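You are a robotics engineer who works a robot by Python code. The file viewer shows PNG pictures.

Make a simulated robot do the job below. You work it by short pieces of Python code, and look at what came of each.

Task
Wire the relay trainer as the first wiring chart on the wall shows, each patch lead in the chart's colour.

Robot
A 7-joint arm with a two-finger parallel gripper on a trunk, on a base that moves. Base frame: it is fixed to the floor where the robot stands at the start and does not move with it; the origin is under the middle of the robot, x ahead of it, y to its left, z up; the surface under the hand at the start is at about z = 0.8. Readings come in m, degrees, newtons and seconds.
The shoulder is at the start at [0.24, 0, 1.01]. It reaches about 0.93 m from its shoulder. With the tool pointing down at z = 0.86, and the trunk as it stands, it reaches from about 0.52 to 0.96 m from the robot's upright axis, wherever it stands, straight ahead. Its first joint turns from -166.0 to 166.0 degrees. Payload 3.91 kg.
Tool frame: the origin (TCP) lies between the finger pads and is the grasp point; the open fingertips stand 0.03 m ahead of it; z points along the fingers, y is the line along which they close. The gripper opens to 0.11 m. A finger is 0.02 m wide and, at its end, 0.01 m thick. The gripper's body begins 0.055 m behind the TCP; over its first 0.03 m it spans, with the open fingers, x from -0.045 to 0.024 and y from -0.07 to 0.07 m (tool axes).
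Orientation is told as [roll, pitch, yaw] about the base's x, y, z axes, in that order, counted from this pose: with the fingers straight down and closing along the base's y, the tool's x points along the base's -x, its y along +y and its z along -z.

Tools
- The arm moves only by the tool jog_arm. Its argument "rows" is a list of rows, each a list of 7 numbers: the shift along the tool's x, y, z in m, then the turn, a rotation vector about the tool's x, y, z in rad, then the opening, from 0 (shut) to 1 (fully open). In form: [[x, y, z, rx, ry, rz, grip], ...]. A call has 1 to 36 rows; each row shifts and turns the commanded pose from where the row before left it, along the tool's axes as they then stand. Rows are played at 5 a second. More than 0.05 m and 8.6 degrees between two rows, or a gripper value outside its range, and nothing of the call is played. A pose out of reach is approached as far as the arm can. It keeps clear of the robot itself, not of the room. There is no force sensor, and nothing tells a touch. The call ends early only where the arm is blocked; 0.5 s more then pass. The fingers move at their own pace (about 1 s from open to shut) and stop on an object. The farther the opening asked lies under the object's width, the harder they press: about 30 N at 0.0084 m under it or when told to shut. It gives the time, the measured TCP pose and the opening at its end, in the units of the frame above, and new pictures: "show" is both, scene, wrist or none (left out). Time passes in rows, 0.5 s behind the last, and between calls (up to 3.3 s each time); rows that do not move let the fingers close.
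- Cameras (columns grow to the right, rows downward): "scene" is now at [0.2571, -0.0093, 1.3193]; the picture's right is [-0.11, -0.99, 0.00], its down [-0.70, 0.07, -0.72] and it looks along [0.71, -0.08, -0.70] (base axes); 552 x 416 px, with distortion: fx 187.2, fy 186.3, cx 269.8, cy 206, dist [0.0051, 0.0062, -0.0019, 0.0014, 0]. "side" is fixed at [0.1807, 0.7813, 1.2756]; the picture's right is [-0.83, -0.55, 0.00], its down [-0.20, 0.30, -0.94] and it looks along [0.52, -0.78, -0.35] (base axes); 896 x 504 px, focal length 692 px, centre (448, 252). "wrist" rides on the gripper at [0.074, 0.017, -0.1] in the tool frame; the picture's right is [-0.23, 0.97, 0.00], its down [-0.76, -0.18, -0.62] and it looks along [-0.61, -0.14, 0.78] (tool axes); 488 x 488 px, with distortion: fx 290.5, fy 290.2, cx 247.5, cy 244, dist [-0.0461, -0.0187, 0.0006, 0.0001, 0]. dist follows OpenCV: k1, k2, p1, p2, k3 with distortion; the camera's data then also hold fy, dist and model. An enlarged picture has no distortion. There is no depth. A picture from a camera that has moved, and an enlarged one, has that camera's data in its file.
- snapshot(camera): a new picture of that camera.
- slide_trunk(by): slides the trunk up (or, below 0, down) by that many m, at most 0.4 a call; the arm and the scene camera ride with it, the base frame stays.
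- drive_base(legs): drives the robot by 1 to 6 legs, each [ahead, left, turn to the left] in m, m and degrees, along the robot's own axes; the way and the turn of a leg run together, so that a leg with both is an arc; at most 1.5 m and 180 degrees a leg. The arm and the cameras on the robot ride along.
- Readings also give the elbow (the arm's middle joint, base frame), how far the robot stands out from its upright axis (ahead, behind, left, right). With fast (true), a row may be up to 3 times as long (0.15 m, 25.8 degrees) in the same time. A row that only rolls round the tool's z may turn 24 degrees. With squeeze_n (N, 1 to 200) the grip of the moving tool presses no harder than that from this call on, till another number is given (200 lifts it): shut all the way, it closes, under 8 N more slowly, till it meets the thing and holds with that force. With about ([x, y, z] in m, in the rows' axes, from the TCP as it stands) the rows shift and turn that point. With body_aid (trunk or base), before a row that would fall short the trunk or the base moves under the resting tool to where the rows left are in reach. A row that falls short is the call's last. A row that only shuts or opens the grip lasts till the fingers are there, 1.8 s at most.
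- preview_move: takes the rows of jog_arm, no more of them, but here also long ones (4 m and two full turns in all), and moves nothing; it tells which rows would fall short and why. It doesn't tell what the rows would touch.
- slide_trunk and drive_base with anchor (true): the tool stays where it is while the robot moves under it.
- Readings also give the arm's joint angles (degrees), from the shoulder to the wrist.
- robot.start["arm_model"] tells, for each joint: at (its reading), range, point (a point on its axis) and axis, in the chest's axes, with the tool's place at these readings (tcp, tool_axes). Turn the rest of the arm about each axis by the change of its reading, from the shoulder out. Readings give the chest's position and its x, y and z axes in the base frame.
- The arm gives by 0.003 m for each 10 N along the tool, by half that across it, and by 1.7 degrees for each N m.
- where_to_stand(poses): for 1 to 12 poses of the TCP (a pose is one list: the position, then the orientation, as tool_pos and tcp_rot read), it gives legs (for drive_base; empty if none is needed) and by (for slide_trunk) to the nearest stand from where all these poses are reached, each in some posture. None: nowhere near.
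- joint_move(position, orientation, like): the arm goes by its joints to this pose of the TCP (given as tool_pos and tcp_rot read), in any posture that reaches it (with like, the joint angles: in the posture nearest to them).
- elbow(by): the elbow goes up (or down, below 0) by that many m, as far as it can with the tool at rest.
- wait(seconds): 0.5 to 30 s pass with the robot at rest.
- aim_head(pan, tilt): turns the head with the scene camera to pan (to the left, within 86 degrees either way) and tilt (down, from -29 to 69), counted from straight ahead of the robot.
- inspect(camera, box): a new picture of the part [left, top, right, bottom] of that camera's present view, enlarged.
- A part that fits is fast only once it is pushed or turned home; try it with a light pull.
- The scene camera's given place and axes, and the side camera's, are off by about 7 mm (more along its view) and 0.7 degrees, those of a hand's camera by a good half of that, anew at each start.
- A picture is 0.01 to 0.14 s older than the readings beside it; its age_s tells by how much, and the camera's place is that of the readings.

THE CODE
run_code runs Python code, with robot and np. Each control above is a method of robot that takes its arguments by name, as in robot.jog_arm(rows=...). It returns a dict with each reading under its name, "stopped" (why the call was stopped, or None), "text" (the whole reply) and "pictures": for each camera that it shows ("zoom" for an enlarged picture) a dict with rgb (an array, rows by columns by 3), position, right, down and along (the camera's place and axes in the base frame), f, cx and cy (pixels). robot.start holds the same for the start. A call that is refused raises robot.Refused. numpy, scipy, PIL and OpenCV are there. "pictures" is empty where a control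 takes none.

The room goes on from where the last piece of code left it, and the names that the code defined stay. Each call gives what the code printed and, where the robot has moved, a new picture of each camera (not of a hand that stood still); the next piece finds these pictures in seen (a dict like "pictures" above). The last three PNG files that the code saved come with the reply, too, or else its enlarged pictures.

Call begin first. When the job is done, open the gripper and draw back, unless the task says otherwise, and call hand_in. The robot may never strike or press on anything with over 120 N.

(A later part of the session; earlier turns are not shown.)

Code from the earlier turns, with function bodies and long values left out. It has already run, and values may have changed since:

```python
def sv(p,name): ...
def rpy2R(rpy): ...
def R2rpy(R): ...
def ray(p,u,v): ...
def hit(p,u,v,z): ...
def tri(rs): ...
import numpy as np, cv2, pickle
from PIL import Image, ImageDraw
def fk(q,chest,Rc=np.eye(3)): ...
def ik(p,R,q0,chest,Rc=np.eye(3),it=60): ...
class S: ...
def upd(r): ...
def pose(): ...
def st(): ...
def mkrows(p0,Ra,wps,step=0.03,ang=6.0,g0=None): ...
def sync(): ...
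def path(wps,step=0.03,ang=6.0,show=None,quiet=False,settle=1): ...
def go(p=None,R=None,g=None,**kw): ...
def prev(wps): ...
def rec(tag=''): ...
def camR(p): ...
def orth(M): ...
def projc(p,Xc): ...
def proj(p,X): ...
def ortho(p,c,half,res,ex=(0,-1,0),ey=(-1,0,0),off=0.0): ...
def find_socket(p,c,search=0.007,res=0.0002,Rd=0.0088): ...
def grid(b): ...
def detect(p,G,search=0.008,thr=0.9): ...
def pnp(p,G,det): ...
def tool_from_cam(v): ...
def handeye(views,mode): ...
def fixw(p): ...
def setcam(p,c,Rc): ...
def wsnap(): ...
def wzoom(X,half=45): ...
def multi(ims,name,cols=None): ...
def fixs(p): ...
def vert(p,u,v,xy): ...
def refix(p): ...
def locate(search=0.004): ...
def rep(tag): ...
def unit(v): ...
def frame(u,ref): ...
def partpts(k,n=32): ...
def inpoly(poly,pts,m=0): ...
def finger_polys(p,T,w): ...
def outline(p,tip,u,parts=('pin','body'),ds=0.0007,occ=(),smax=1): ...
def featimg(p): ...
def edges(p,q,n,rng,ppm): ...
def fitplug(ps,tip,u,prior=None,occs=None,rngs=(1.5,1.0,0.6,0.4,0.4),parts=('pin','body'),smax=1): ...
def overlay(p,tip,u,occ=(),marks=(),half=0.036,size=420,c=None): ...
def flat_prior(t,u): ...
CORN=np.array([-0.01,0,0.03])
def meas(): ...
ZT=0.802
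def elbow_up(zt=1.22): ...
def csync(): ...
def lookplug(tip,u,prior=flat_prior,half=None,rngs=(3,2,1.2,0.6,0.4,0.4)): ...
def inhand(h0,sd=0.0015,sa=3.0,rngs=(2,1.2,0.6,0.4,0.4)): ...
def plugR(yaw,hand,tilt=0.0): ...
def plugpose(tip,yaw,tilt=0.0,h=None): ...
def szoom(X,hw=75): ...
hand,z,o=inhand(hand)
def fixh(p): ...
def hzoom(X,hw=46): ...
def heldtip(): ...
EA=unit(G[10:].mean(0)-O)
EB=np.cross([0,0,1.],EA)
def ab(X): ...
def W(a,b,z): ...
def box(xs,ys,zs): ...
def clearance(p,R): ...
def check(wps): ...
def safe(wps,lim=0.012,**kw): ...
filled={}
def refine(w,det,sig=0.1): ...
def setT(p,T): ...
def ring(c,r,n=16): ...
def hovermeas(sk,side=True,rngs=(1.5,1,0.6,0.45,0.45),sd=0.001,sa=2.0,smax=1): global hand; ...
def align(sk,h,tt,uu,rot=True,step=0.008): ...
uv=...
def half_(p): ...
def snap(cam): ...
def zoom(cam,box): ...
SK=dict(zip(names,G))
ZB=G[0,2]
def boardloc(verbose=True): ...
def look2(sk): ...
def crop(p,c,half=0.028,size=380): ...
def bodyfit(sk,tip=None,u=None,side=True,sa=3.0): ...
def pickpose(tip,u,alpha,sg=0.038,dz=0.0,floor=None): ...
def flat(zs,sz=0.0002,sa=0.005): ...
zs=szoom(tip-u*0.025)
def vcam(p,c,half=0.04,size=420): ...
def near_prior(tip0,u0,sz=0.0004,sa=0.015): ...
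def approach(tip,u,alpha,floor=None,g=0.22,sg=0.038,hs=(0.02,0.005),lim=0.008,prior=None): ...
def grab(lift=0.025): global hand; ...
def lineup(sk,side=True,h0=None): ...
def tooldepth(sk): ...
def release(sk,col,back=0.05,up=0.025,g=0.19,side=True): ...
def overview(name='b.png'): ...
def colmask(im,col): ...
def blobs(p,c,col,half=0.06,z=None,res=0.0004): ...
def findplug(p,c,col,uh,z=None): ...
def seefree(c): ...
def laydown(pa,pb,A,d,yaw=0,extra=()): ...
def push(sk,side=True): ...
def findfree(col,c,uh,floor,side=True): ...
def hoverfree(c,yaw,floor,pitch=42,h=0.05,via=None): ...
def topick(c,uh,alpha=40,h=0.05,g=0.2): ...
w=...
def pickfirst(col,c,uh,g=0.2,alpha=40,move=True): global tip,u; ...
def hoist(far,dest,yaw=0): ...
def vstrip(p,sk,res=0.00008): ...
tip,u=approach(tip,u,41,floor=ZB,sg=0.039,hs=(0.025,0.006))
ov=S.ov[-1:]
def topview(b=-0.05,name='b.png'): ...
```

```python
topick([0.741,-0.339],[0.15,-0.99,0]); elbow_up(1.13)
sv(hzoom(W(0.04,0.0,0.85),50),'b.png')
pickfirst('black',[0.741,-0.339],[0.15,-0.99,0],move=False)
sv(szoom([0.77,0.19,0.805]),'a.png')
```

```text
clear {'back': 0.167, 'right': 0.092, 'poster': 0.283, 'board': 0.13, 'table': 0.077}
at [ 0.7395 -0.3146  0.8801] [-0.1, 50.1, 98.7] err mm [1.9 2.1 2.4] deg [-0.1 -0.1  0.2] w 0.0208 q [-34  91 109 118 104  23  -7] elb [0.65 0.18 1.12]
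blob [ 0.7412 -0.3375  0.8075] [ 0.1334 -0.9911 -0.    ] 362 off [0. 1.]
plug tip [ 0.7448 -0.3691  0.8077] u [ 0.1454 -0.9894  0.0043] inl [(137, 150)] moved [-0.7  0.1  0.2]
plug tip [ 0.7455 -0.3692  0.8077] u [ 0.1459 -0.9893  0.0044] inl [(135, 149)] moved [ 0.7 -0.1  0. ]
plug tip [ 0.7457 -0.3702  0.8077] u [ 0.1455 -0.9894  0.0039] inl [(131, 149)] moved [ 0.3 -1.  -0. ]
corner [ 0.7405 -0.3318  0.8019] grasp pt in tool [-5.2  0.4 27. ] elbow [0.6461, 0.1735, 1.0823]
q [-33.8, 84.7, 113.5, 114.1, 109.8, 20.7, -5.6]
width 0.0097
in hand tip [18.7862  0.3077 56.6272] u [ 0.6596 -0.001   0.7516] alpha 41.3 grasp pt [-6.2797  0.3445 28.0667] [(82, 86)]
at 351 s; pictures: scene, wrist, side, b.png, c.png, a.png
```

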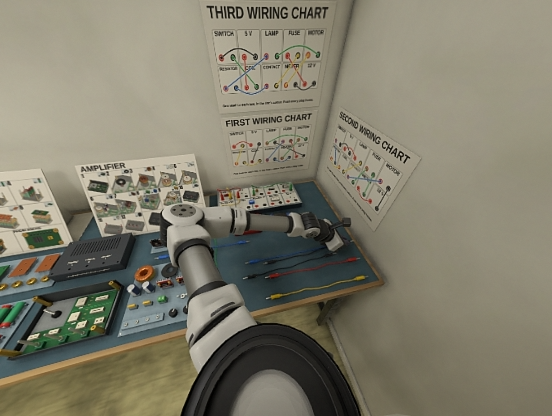

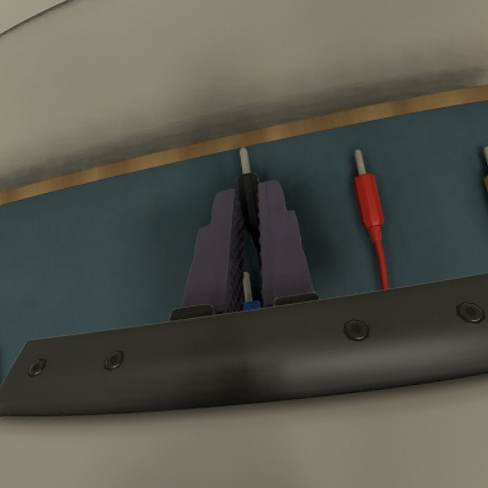

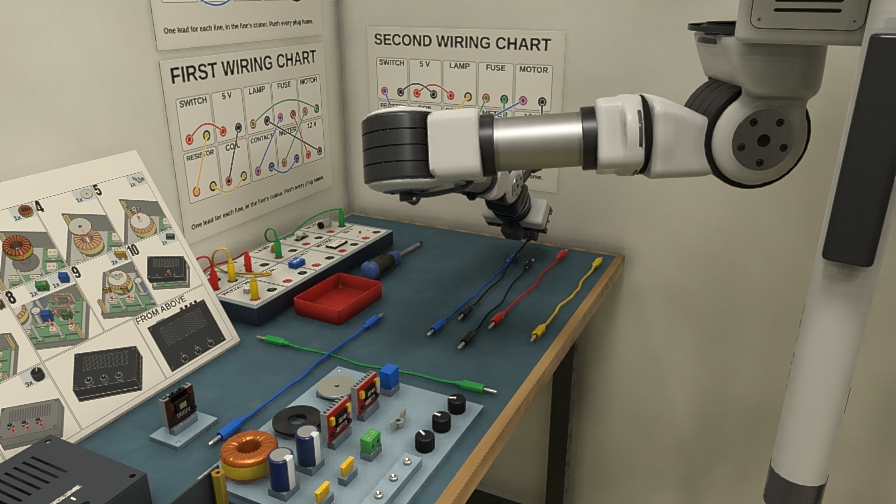

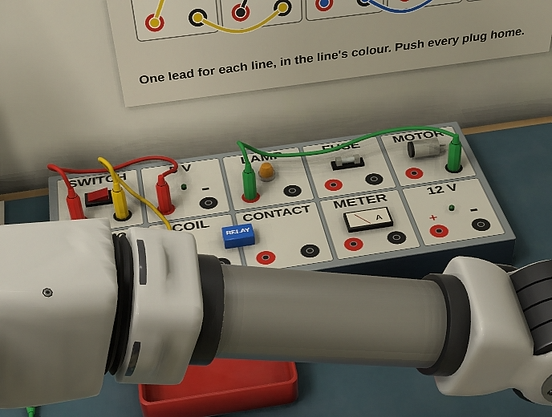

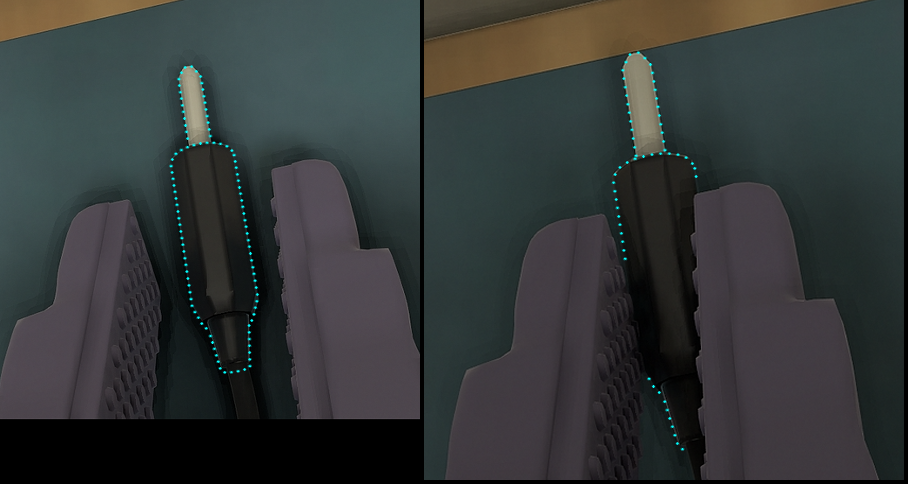

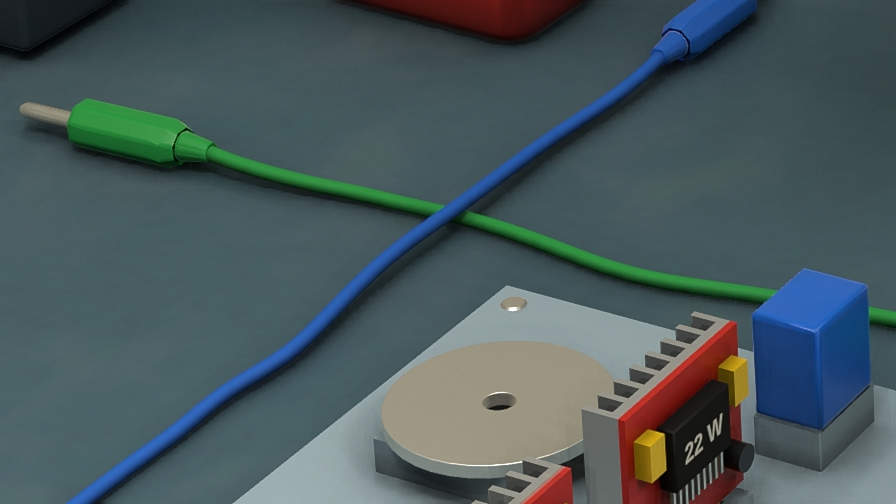

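```python
hoist([0.70,-0.06],[0.95,-0.15])
a,b=seefree([0.985,-0.14,0.89]); multi([a,b],'a.png')
```

```text
clear {'back': 0.253, 'right': 0.099, 'poster': 0.393, 'board': 0.183, 'table': 0.064}
at [ 0.9261 -0.1509  1.1398] [0.0, -41.4, 0.3] err mm [-0.7 -0.5 -0.2] deg [-0.1 -0.1  0.3] w 0.0097 q [-35 108  80 101 109  80 110] elb [0.63 0.17 1.25]
at 361 s; pictures: scene, wrist, side, a.png
```

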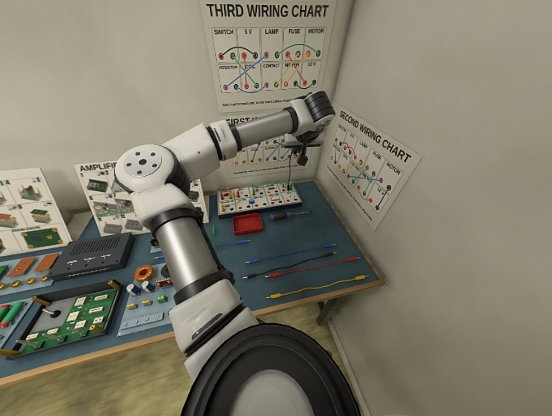

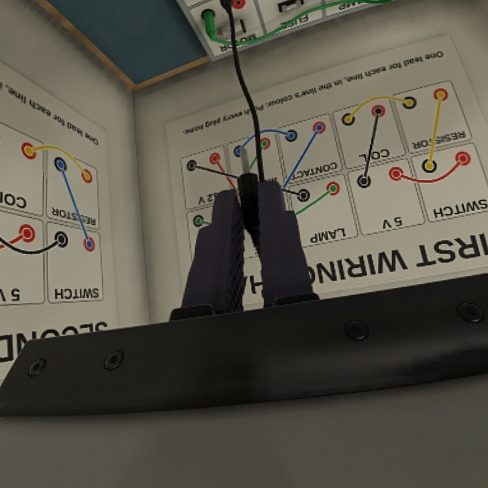

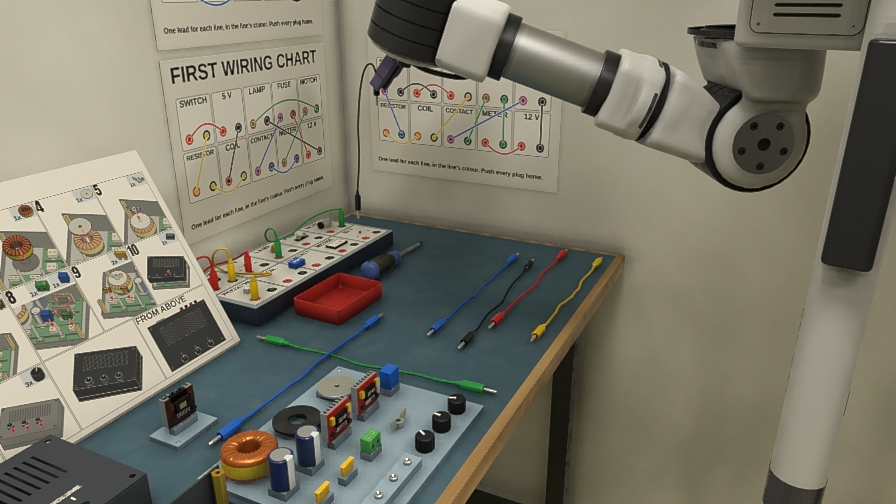

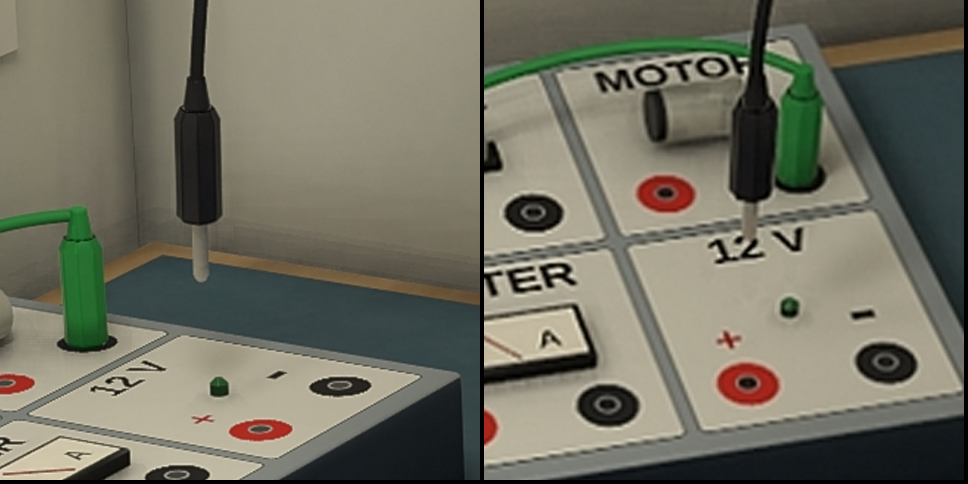

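```python
laydown((201,283),(750-484,243),W(-0.008,-0.079,ZB),EB)
elbow_up(1.26)
safe([plugpose(W(-0.01,0.045,0.945),5),plugpose(W(0.035,0.065,0.895),10),plugpose(SK['B3']+[0,0,0.028],10)],step=0.01,ang=3,settle=3)
elbow_up(1.22)
overview(); lineup('B3')
```

```text
free tip [ 1.0075 -0.1513  0.8707] [0.0013 0.0013] off [ 0.0573 -0.001  -0.2147]
elbow [0.545 0.261 1.258]
clear {'back': 0.135, 'right': 0.293, 'poster': 0.111, 'board': 0.1, 'table': 0.12}
at [1.0251 0.0438 0.9199] [0.3, -41.5, 10.0] err mm [1.4 0.4 1.6] deg [ 0.2 -0.2  0.2] w 0.0097 q [-44  96 104  89 124  55 110] elb [0.61 0.23 1.16]
elbow [0.616 0.209 1.21 ]
  sockets ['B3', 'B6'] corr mm [-0.5 -0.6  0.2] maxres 0.1
  tip-socket mm [ 0.49  0.21 29.94] tilt deg [0.5 1.1] inl [(73, 83), (59, 77)] hand tip [18.8  0.6 56.7] alpha 40.7
  sockets ['B3', 'B6'] corr mm [-0.  -0.1 -0.6] maxres 0.2
  tip-socket mm [0.2  0.01 8.73] tilt deg [-0.4 -0.2] inl [(78, 83), (71, 77)] hand tip [18.8  0.6 56.7] alpha 40.9
  sockets ['F4'] corr mm [-0.7  0.  -0.5] maxres 0.1
  tip-socket mm [-0.63  0.09  2.2 ] tilt deg [-0.3  0. ] inl [(78, 83), (65, 76)] hand tip [18.8  0.6 56.9] alpha 40.8
at 380 s; pictures: scene, wrist, side, b.png, a.png
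```

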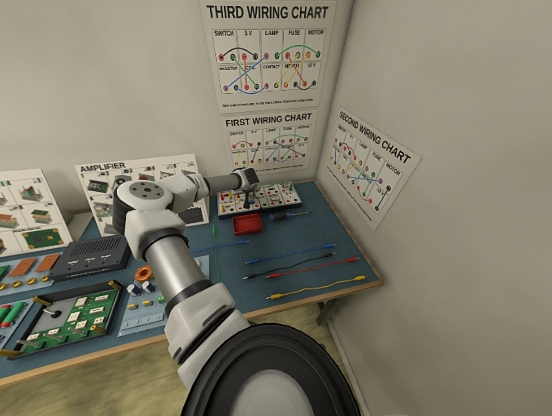

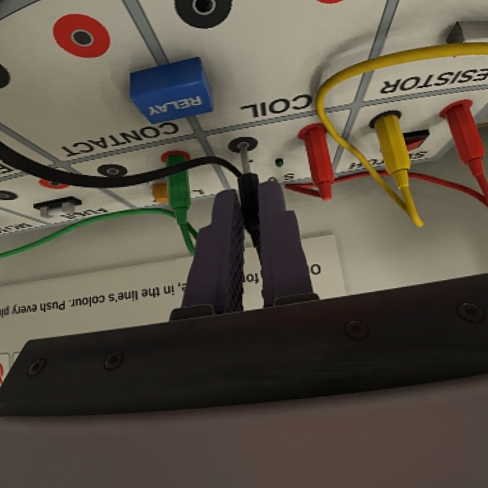

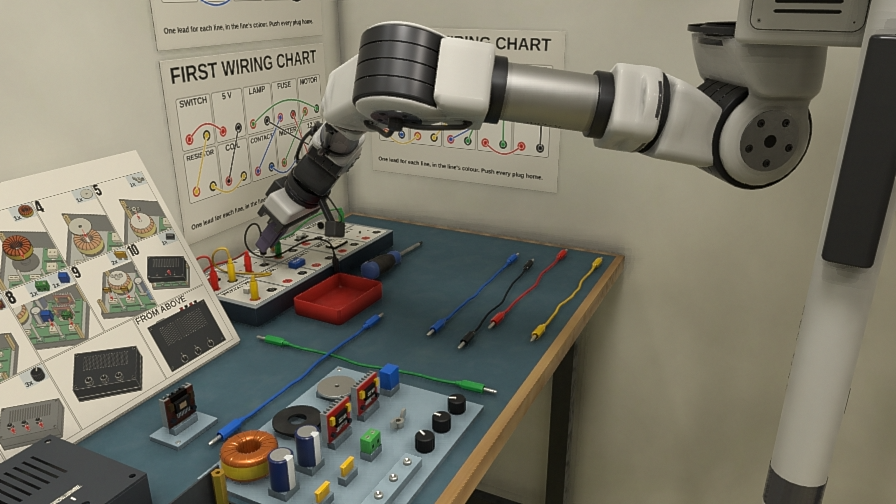

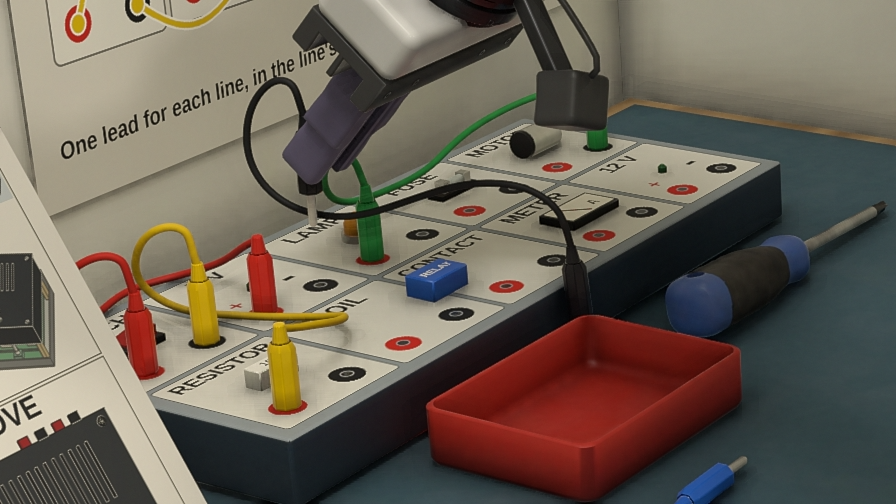

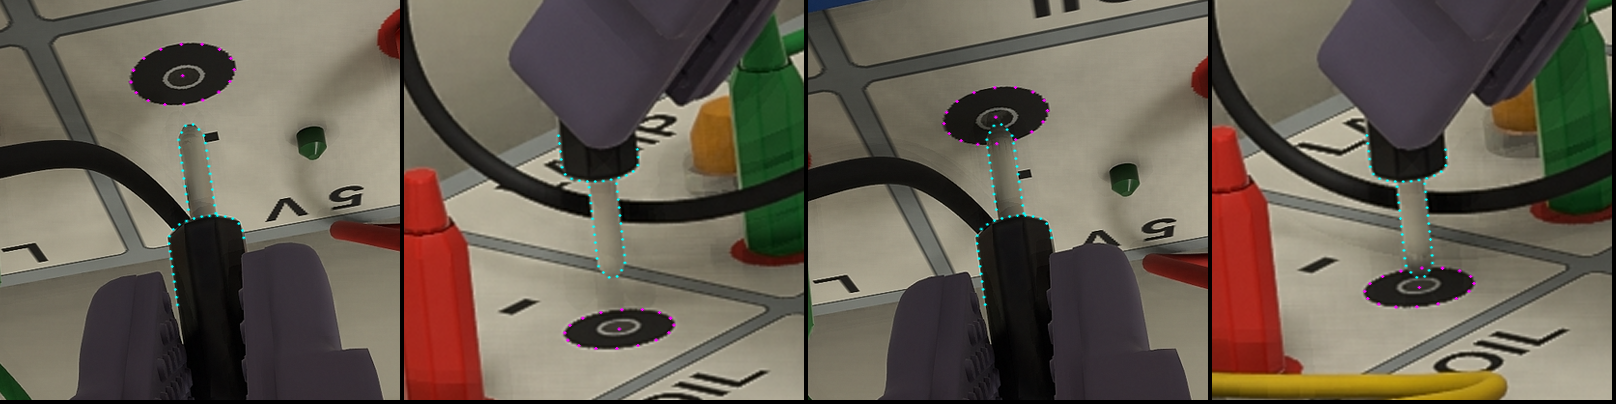

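```python
c=W(-0.035,-0.01,0.835)
a,b=seefree(c); multi([a,b],'a.png')
```

```text
at 380 s; pictures: a.png
```

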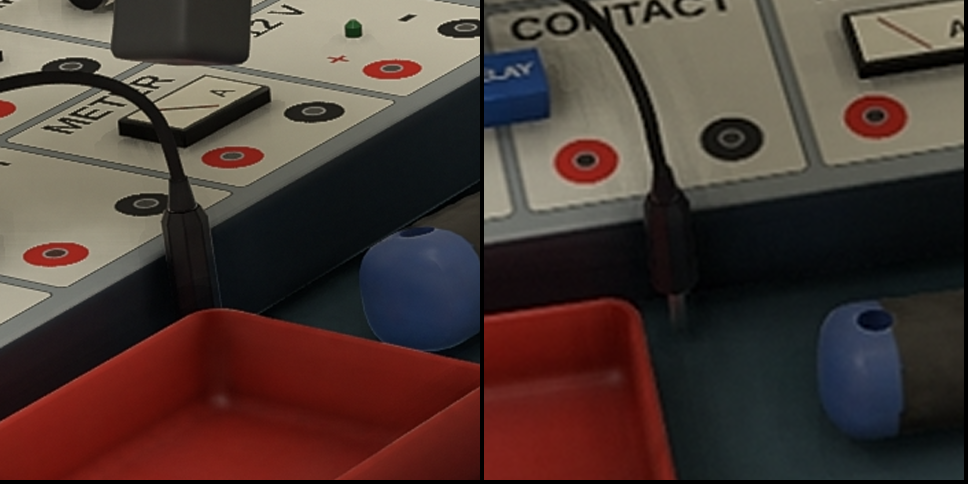

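```python
push('B3'); release('B3','black',g=0.17); multi([vstrip(szoom(SK[k]+[0,0,0.02]),k,0.00012) for k in ('B0','B3')],'c.png')
safe([(S.p+[-0.02,0,0.02],None,0.25),(W(-0.085,0.0,0.915),rpy2R([0,-30,7]))],step=0.02,settle=3); elbow_up(1.22)
c=W(-0.035,0.0,0.835)
w,n=boardloc(); uv=proj(w,c); print(uv); uv=np.clip(uv,60,428)
zw=setT(zoom('wrist',[uv[0]-60,uv[1]-60,uv[0]+60,uv[1]+60]),w['T']); zs=szoom(c)
a=vcam(zw,c,0.04,480); b=vcam(zs,c,0.04,480); multi([a,b],'a.png')
```

```text
depths [4.0, 11.7, 15.9] last cmd 22 under light pull 15.8
  by readings tip-socket mm [  1.6  -0.1 -15.7] cmd [  0.   0. -17.] w 0.0096
Traceback (most recent call last):
  File "code65", line 2, in <module>
    push('B3'); release('B3','black',g=0.17); multi([vstrip(szoom(SK[k]+[0,0,0.02]),k,0.00012) for k in ('B0','B3')],'c.png')
    ~~~~^^^^^^
  File "code48", line 20, in push
    if d<15.8: multi(look2(sk),'b.png'); raise RuntimeError('came up on pull')
                                         ^^^^^^^^^^^^^^^^^^^^^^^^^^^^^^^^^^^^^
RuntimeError: came up on pull
at 386 s; pictures: scene, wrist, side, b.png
```

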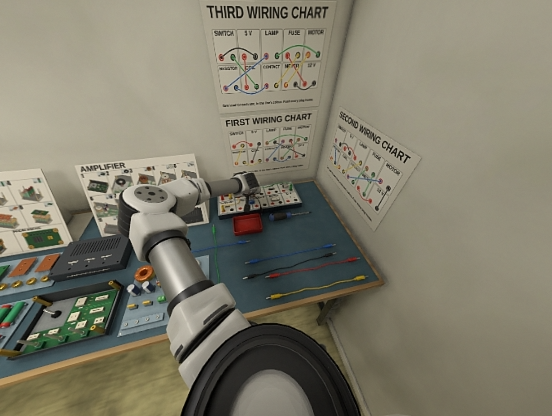

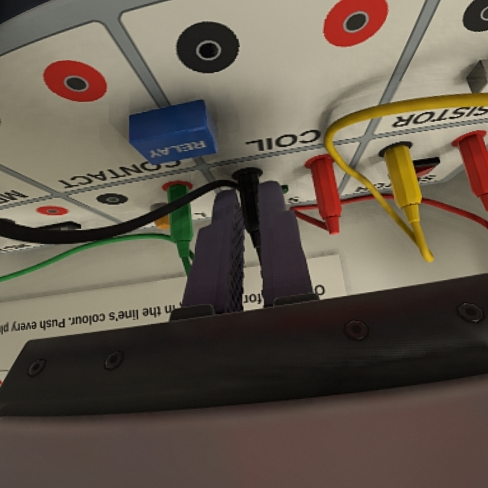

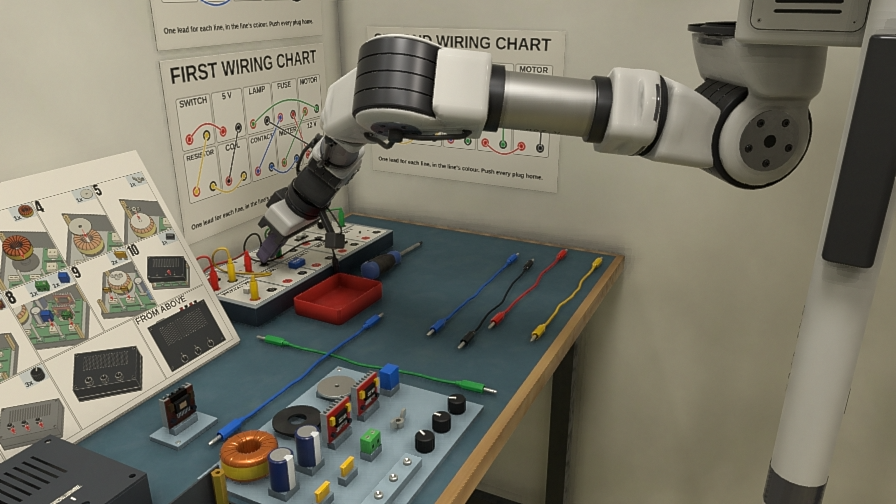

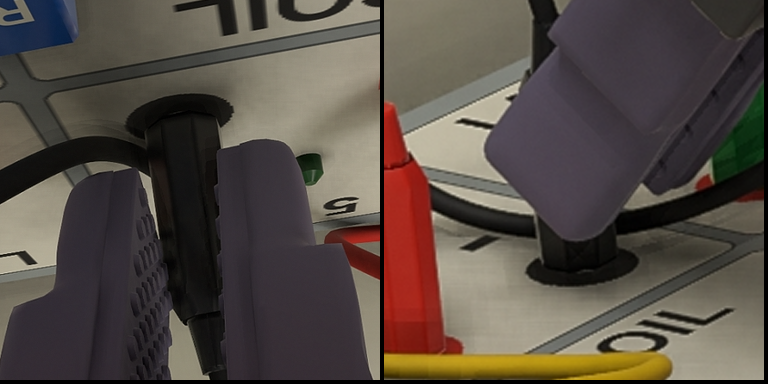

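```python
def vdepth():
    w,n=boardloc(False); t,R=w['T']; return round(float((ZB-(t+R@hand[0])[2])*1e3),2),n
print(vdepth())
go(S.p+[0,0,-0.008],step=0.002,settle=2,quiet=True); print(vdepth(),tooldepth('B3'))
go(S.p+[0,0,0.008],step=0.003,settle=2,quiet=True); print(vdepth(),tooldepth('B3'))
release('B3','black',g=0.17); multi([vstrip(szoom(SK[k]+[0,0,0.02]),k,0.00012) for k in ('B0','B3')],'c.png')
safe([(S.p+[-0.02,0,0.02],None,0.25),(W(-0.085,0.0,0.915),rpy2R([0,-30,7]))],step=0.02,settle=3); elbow_up(1.22)
c=W(-0.035,0.0,0.835)
w,n=boardloc(); uv=proj(w,c); print(uv); uv=np.clip(uv,60,428)
zw=setT(zoom('wrist',[uv[0]-60,uv[1]-60,uv[0]+60,uv[1]+60]),w['T']); zs=szoom(c)
a=vcam(zw,c,0.04,480); b=vcam(zs,c,0.04,480); multi([a,b],'a.png')
```

```text
(16.04, 4)
(17.01, 4) 17.05048969542744
(16.98, 4) 17.25323950017188
at [0.9936 0.0398 0.9363] [-1.0, -40.5, 10.8] err mm [ 1.4  1.1 -0.6] deg [-0. -0. -0.] w 0.0187 q [-45 108 113  96 117  49 101] elb [0.6  0.23 1.22]
  depth mm 18.29 tilt [-1.3 -0.6] [(70, 105), (79, 102)] tool says [-30.6  -4.5  46.1] cmd [-32.   -5.2  46. ]
clear {'back': 0.167, 'right': 0.285, 'poster': 0.129, 'board': 0.129, 'table': 0.143}
at [ 0.8892 -0.0304  0.9113] [0.2, -30.2, 6.9] err mm [-0.6 -1.4 -3.7] deg [ 0.2 -0.2  0. ] w 0.0187 q [-46 108 110 112 112  58  97] elb [0.59 0.23 1.23]
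  sockets ['F3', 'F7', 'F1', 'F2', 'F8', 'F9'] corr mm [ 0.7 -0.4  0.5] maxres 2.0
[252.8485 160.9317]
at 394 s; pictures: scene, wrist, side, c.png, a.png
```

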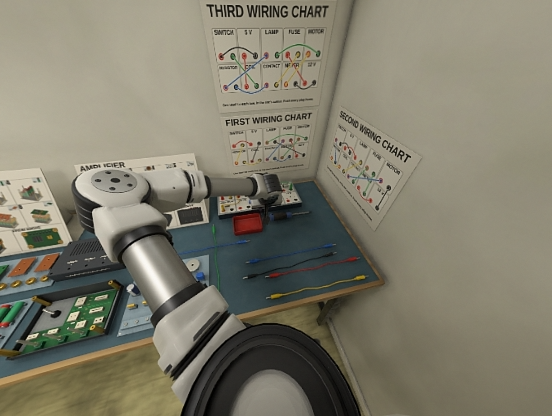

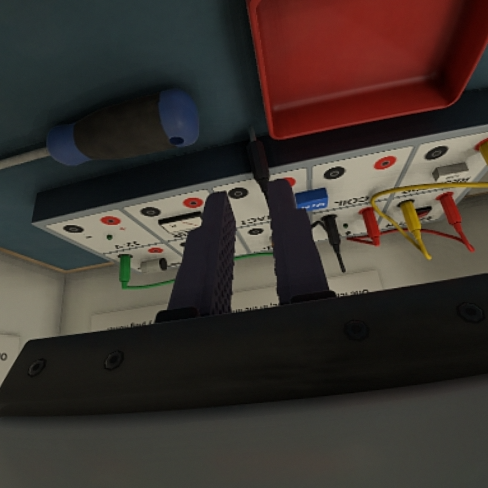

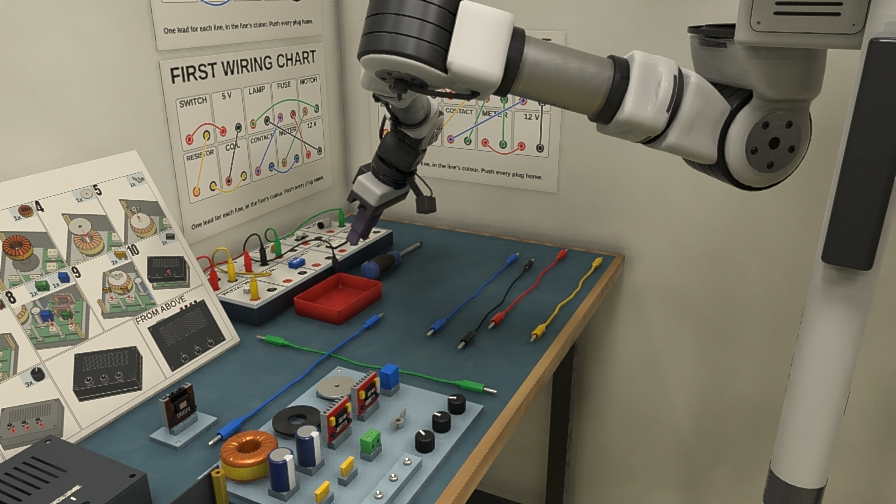

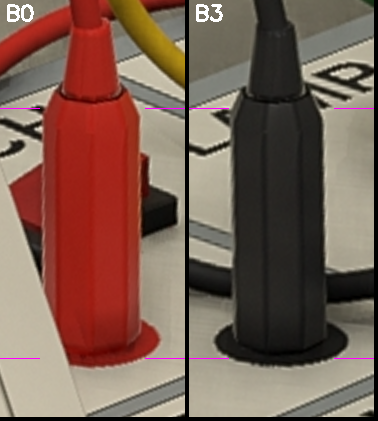

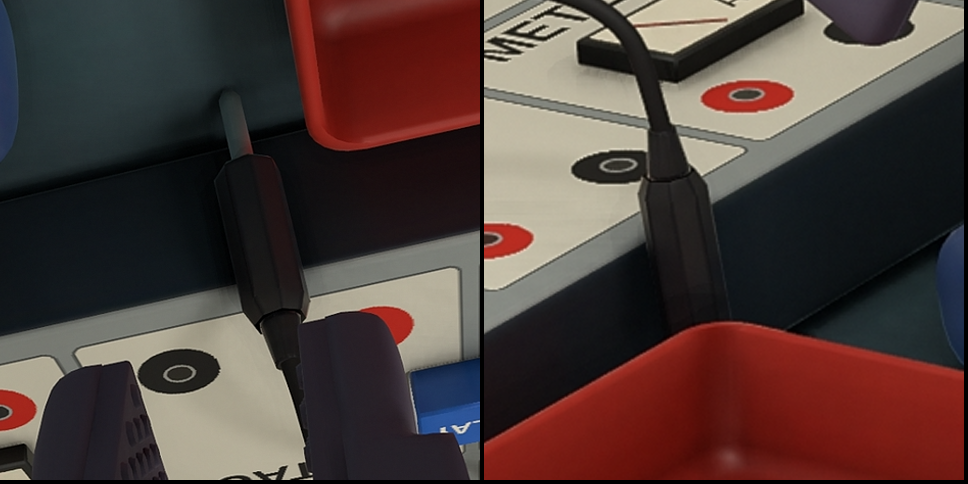

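```python
def push(sk,side=True):
    tt,uu=S.tu
    align(sk,-0.0055,tt,uu,rot=False,step=0.002)
    d=tooldepth(sk); log=[round(float(d),1)]
    if d<3.0:
        multi(look2(sk),'b.png'); go(S.p+[0,0,0.011],step=0.003,settle=2,quiet=True); raise RuntimeError('did not enter %s'%log)
    go(S.p+[0,0,-0.0085],step=0.002,settle=1,quiet=True); d=tooldepth(sk); log.append(round(float(d),1))
    if d<8.0:
        multi(look2(sk),'b.png'); go(S.p+[0,0,0.005],step=0.003,settle=2,quiet=True); raise RuntimeError('stiff %s'%log)
    fw=unit(S.R[:,2]*[1,1,0]); cmd=14
    for dz in (8,3,2):
        go(S.p+[0,0,-dz*1e-3]+fw*0.00012*dz,step=0.002,settle=2,quiet=True); cmd+=dz; d=tooldepth(sk); log.append(round(float(d),1))
        if d>16.2 and cmd>=25: break
    if d<=15.8:
        multi(look2(sk),'b.png'); go(S.p+[0,0,(cmd-18)*1e-3],step=0.003,settle=2,quiet=True); raise RuntimeError('not home %s'%log)
    go(S.p+[0,0,(cmd-15.0)*1e-3]-fw*0.00012*(cmd-14),step=0.003,settle=2,quiet=True)
    d=tooldepth(sk); print('  depths',log,'last cmd',cmd,'under light pull',round(float(d),1)); S.ovp=[]
    go(S.p+[0,0,-0.002],step=0.003,settle=1,quiet=True)
    if d<15.7: multi(look2(sk),'b.png'); raise RuntimeError('came up on pull')
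T2,e=tri([ray(a,282,324),ray(b,184,175)]); T1=hit(a,228,91,ZT+0.0005); print(T1,T2,e,np.linalg.norm(T2-T1))
occ=[finger_polys(q,zw['T'],S.last['grip_width']) for q in (zw,zs)]
tray=[np.array([proj(zs,hit(b,x,y,0.826)) for x,y in ((0,450),(225,315),(480,375),(480,480),(0,480))])]
occ[1]+=tray
tip,u,inl=fitplug([zw,zs],T1,unit(T1-T2),None,occ,rngs=(1.5,1,0.6,0.4)); print(ab(tip),u,inl)
multi([overlay(zw,tip,u,occ[0]),overlay(zs,tip,u,occ[1])],'a.png')
def grasppose(tip,u,alpha,ydir,sg=0.039,gp=np.array([-0.005,0,0.0258])):
    y=unit(np.array(ydir)-u*(u@ydir)); n=np.cross(y,u); a_=np.radians(alpha)
    z=u*np.cos(a_)-n*np.sin(a_); R=np.array([np.cross(y,z),y,z]).T
    return tip-u*sg-R@gp,R
p,R=grasppose(tip,u,33,EB,sg=0.04); print(R2rpy(R),R.T@u,'low corner',ab(p+R@[0.01,0,0.03]),'rear corner',ab(p+R@CORN))
```

```text
[ 0.94   -0.0211  0.8025] [ 0.9466 -0.0177  0.8472] [np.float64(0.0004483232274154157), np.float64(0.00044832322741530846)] 0.04527499186245376
[-0.0336  0.0015  0.8016] [-0.1292 -0.0693 -0.9892] [(100, 139), (26, 82)]
[ -3.3197 -25.0867   8.8461] [ 0.5446 -0.      0.8387] low corner [-0.0399  0.003   0.831 ] rear corner [-0.0218  0.0035  0.8394]
at 394 s; pictures: a.png
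```

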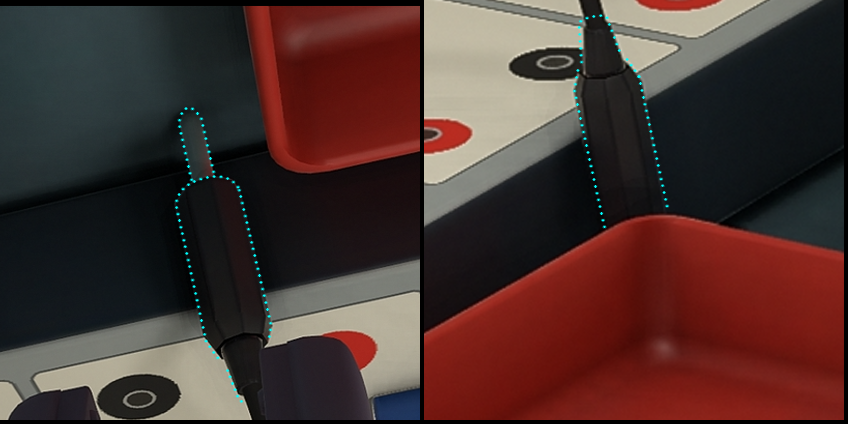

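```python
def look3(tip,u,sd=0.001):
    w,n=boardloc(False); uv=np.clip(proj(w,tip-u*0.026),66,422)
    z=setT(zoom('wrist',[uv[0]-66,uv[1]-66,uv[0]+66,uv[1]+66]),w['T']); occ=finger_polys(z,z['T'],S.last['grip_width'])
    t0,u0=tip.copy(),u.copy()
    tip,u,inl=fitplug([z],tip,u,lambda t,uu:np.r_[(t-t0)/sd,(uu-u0)/0.02],[occ],rngs=(1.5,1,0.6,0.4)); print('moved',np.round((tip-t0)*1e3,1),u,inl)
    t,R=z['T']; S.h0=(R.T@(tip-t),R.T@u); S.p,S.R=t.copy(),R.copy()
    return tip,u,overlay(z,tip,u,occ,c=tip-u*0.027)
ov=[]
for back in (0.03,0.008,0.0):
    p,R=grasppose(tip,u,34,EB,sg=0.04); safe([(p-R[:,2]*back,R,0.22)],step=0.01 if back>0.02 else 0.004,settle=3,quiet=True)
    tip,u,o=look3(tip,u); ov.append(o)
print('grasp pt',(S.h0[0]-S.h0[1]*0.04)*1e3,'corners',ab(S.p+S.R@[0.01,0,0.03]),ab(S.p+S.R@CORN))
ov.append(crop(szoom(tip-u*0.035),tip-u*0.035,0.04,420)); multi(ov,'a.png')
```

```text
moved [0.4 0.3 0.4] [-0.0939 -0.0649 -0.9935] [(114, 140)]
moved [-0.1 -0.  -0.1] [-0.0947 -0.0654 -0.9934] [(128, 145)]
moved [-0.1  0.  -0. ] [-0.097  -0.0654 -0.9931] [(129, 145)]
grasp pt [-4.1795  0.044  27.103 ] corners [-0.0403  0.0033  0.8324] [-0.0227  0.0038  0.8418]
at 398 s; pictures: scene, wrist, side, a.png
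```

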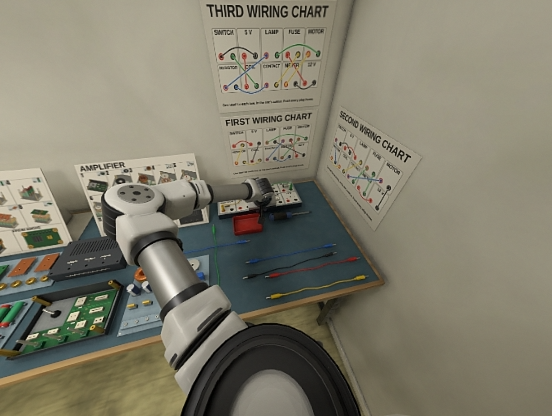

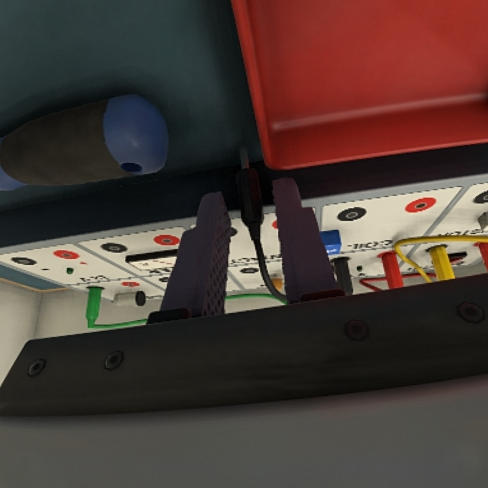

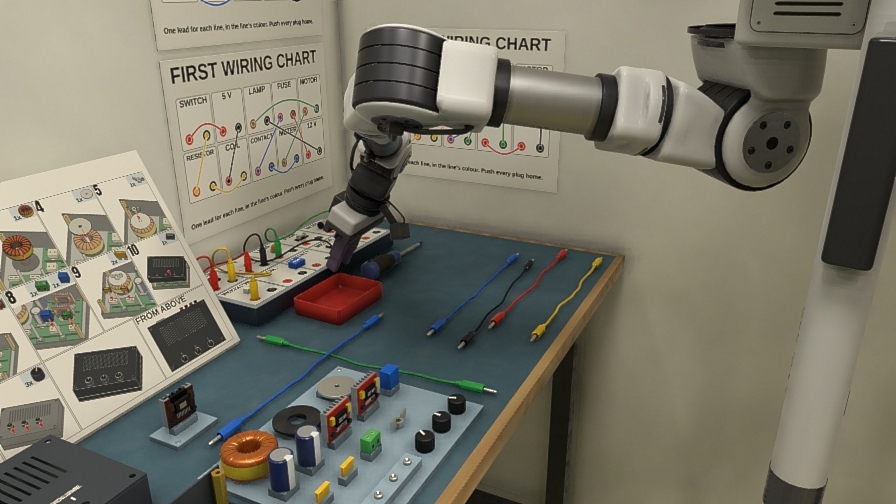

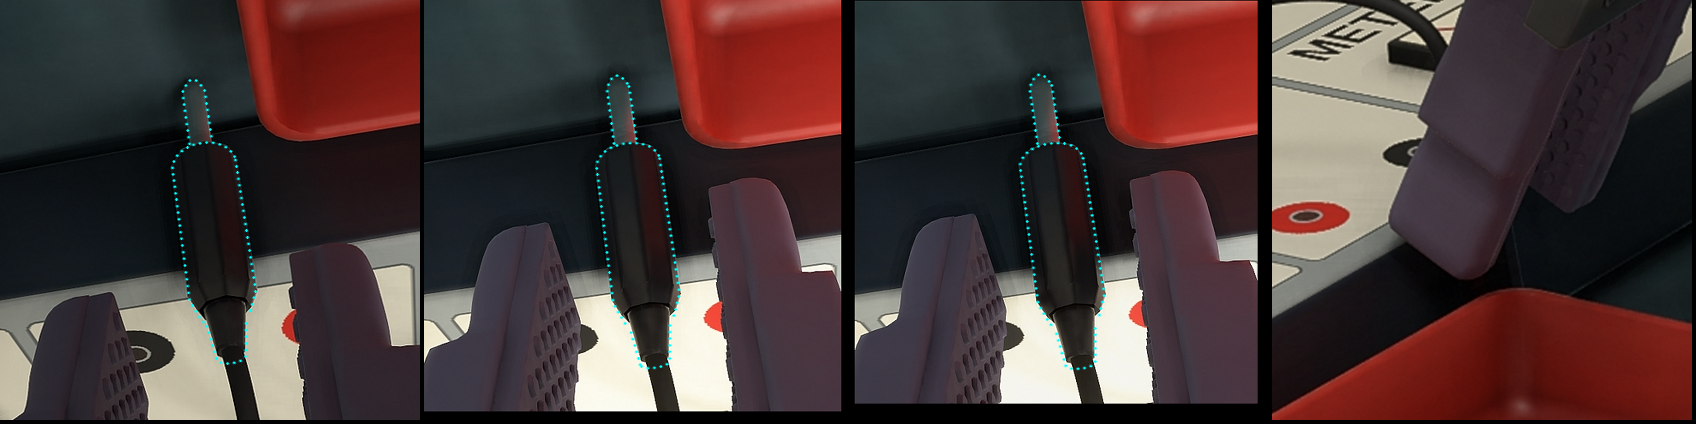

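```python
go(S.p+S.R[:,2]*0.002,settle=2,quiet=True); tip,u,o=look3(tip,u); print('grasp pt',(S.h0[0]-S.h0[1]*0.04)*1e3)
o2=grab(0.05); multi([o,o2],'c.png')
safe([plugpose(W(-0.06,0.05,0.87),7),plugpose(W(-0.045,0.11,0.868),7),plugpose(SK['F2']+[0,0,0.025],7)],step=0.012,ang=4,settle=3)
elbow_up(1.22); overview(); lineup('F2')
```

```text
moved [-0.1 -0.   0. ] [-0.0964 -0.0651 -0.9932] [(130, 146)]
grasp pt [-4.2071  0.2394 24.6737]
width 0.01
in hand tip [18.3214  0.2539 57.5772] u [ 0.5627 -0.0054  0.8266] alpha 34.2 grasp pt [-3.0614  0.4604 26.1649] [(77, 82)]
clear {'back': 0.201, 'right': 0.296, 'poster': 0.111, 'board': 0.122, 'table': 0.137}
at [0.9431 0.0732 0.9193] [0.4, -34.6, 6.7] err mm [-2.4  0.1  1. ] deg [ 0.1 -0.4 -0.1] w 0.0099 q [-54 105 109 103 114  51 111] elb [0.56 0.27 1.21]
  sockets ['F1', 'F2', 'F3', 'B5', 'F4', 'F5', 'F6', 'B6'] corr mm [ 0.4 -0.3 -0.3] maxres 1.8
  tip-socket mm [ 0.19  0.04 24.82] tilt deg [-0.   0.6] inl [(68, 81), (74, 81)] hand tip [17.6  0.2 59.4] alpha 34.6
  sockets ['F1', 'F2', 'F3', 'B5', 'F4', 'F5', 'F6', 'B6'] corr mm [-0.  -0.  -0.1] maxres 5.5
  tip-socket mm [ 0.53 -1.    7.58] tilt deg [0.  0.1] inl [(69, 81), (70, 80)] hand tip [17.6  0.2 59.4] alpha 34.4
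  sockets ['F1', 'F2', 'F3', 'B5', 'F4', 'F5', 'B6'] corr mm [-0.3 -0.4  0.1] maxres 1.7
  tip-socket mm [0.85 1.36 2.59] tilt deg [0.1 0.1] inl [(63, 81), (62, 79)] hand tip [17.6  0.3 59.3] alpha 34.3
  sockets ['F1', 'F2', 'F3', 'B5', 'F4', 'F5', 'B6'] corr mm [ 0.2 -0.  -0.5] maxres 2.1
  tip-socket mm [-0.29 -0.58  2.57] tilt deg [0.3 0.1] inl [(66, 80), (69, 80)] hand tip [17.6  0.2 59.4] alpha 34.2
at 409 s; pictures: scene, wrist, side, c.png, b.png, a.png
```

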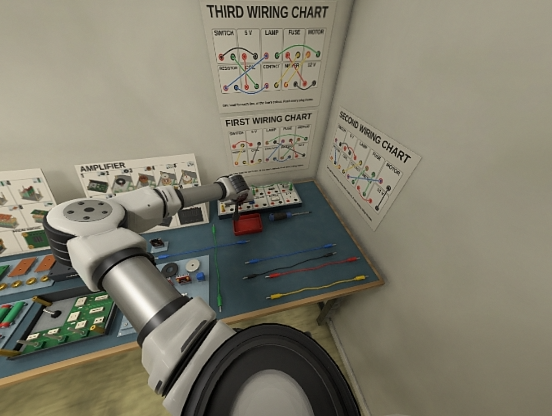

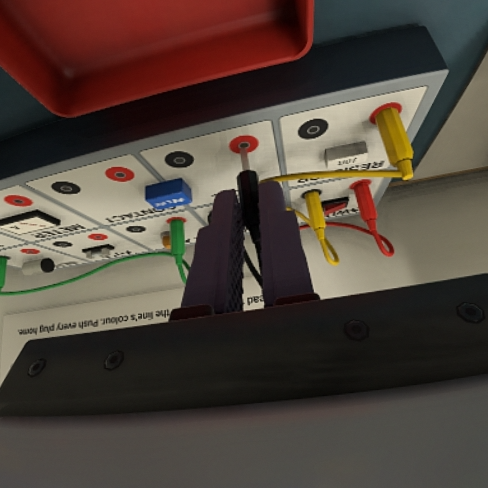

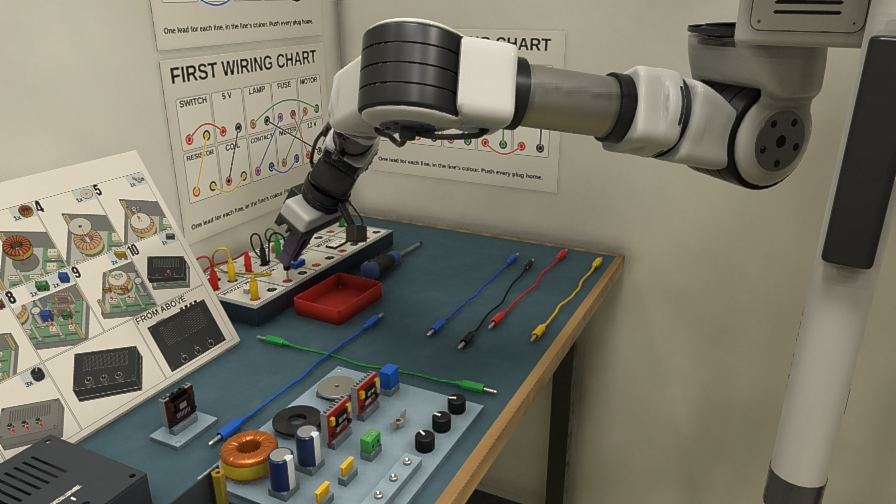

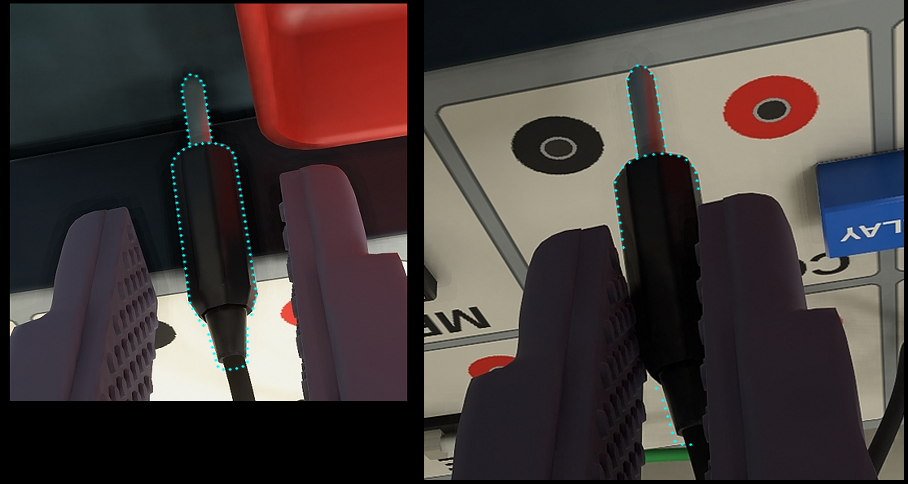

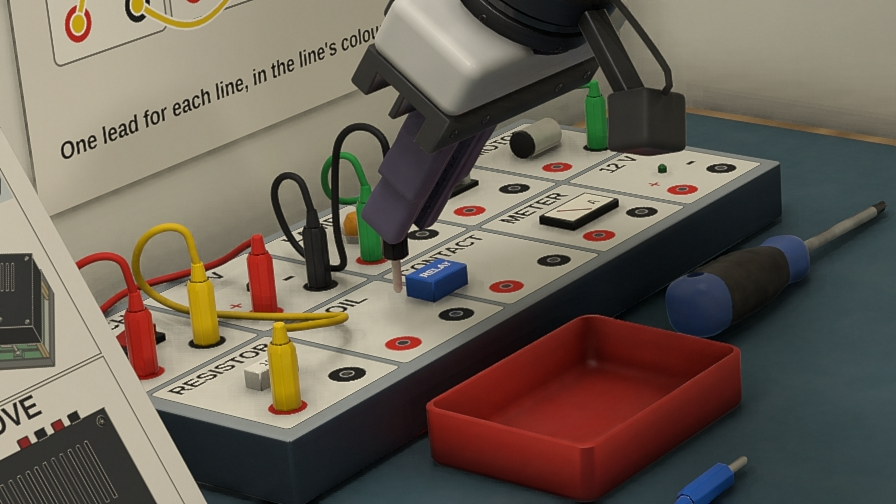

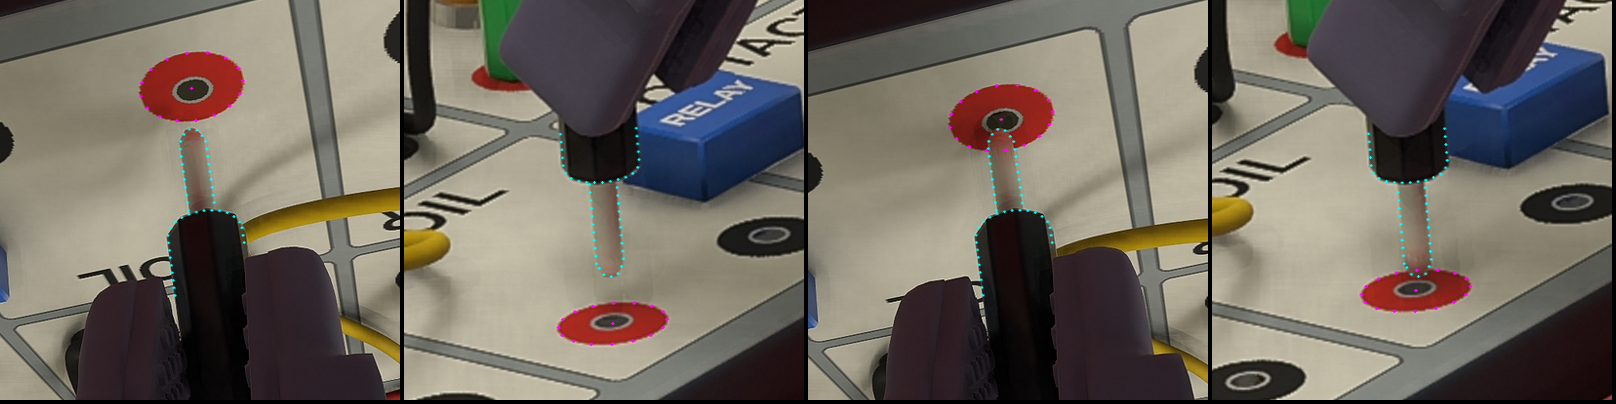

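```python
push('F2'); release('F2','black'); multi([vstrip(szoom(SK[k]+[0,0,0.02]),k,0.00012) for k in ('B0','F0','F2')],'a.png'); overview()
zb1=szoom([0.80,0.07,0.805],60); sv(zb1,'c.png')
```

```text
depths [4.5, 11.0, 15.1, 17.3] last cmd 25 under light pull 16.9
at [0.916  0.071  0.9443] [-0.4, -34.5, 7.0] err mm [0.5 0.8 0.8] deg [-0.1 -0.1 -0.1] w 0.0209 q [-58 108 106 109 112  52 110] elb [0.54 0.28 1.23]
  depth mm 16.76 tilt [ 0.9 -0.7] [(72, 102), (94, 101)] tool says [-27.7  -2.3  50.1] cmd [-28.1  -3.2  49.2]
at 419 s; pictures: scene, wrist, side, a.png, b.png, c.png
```

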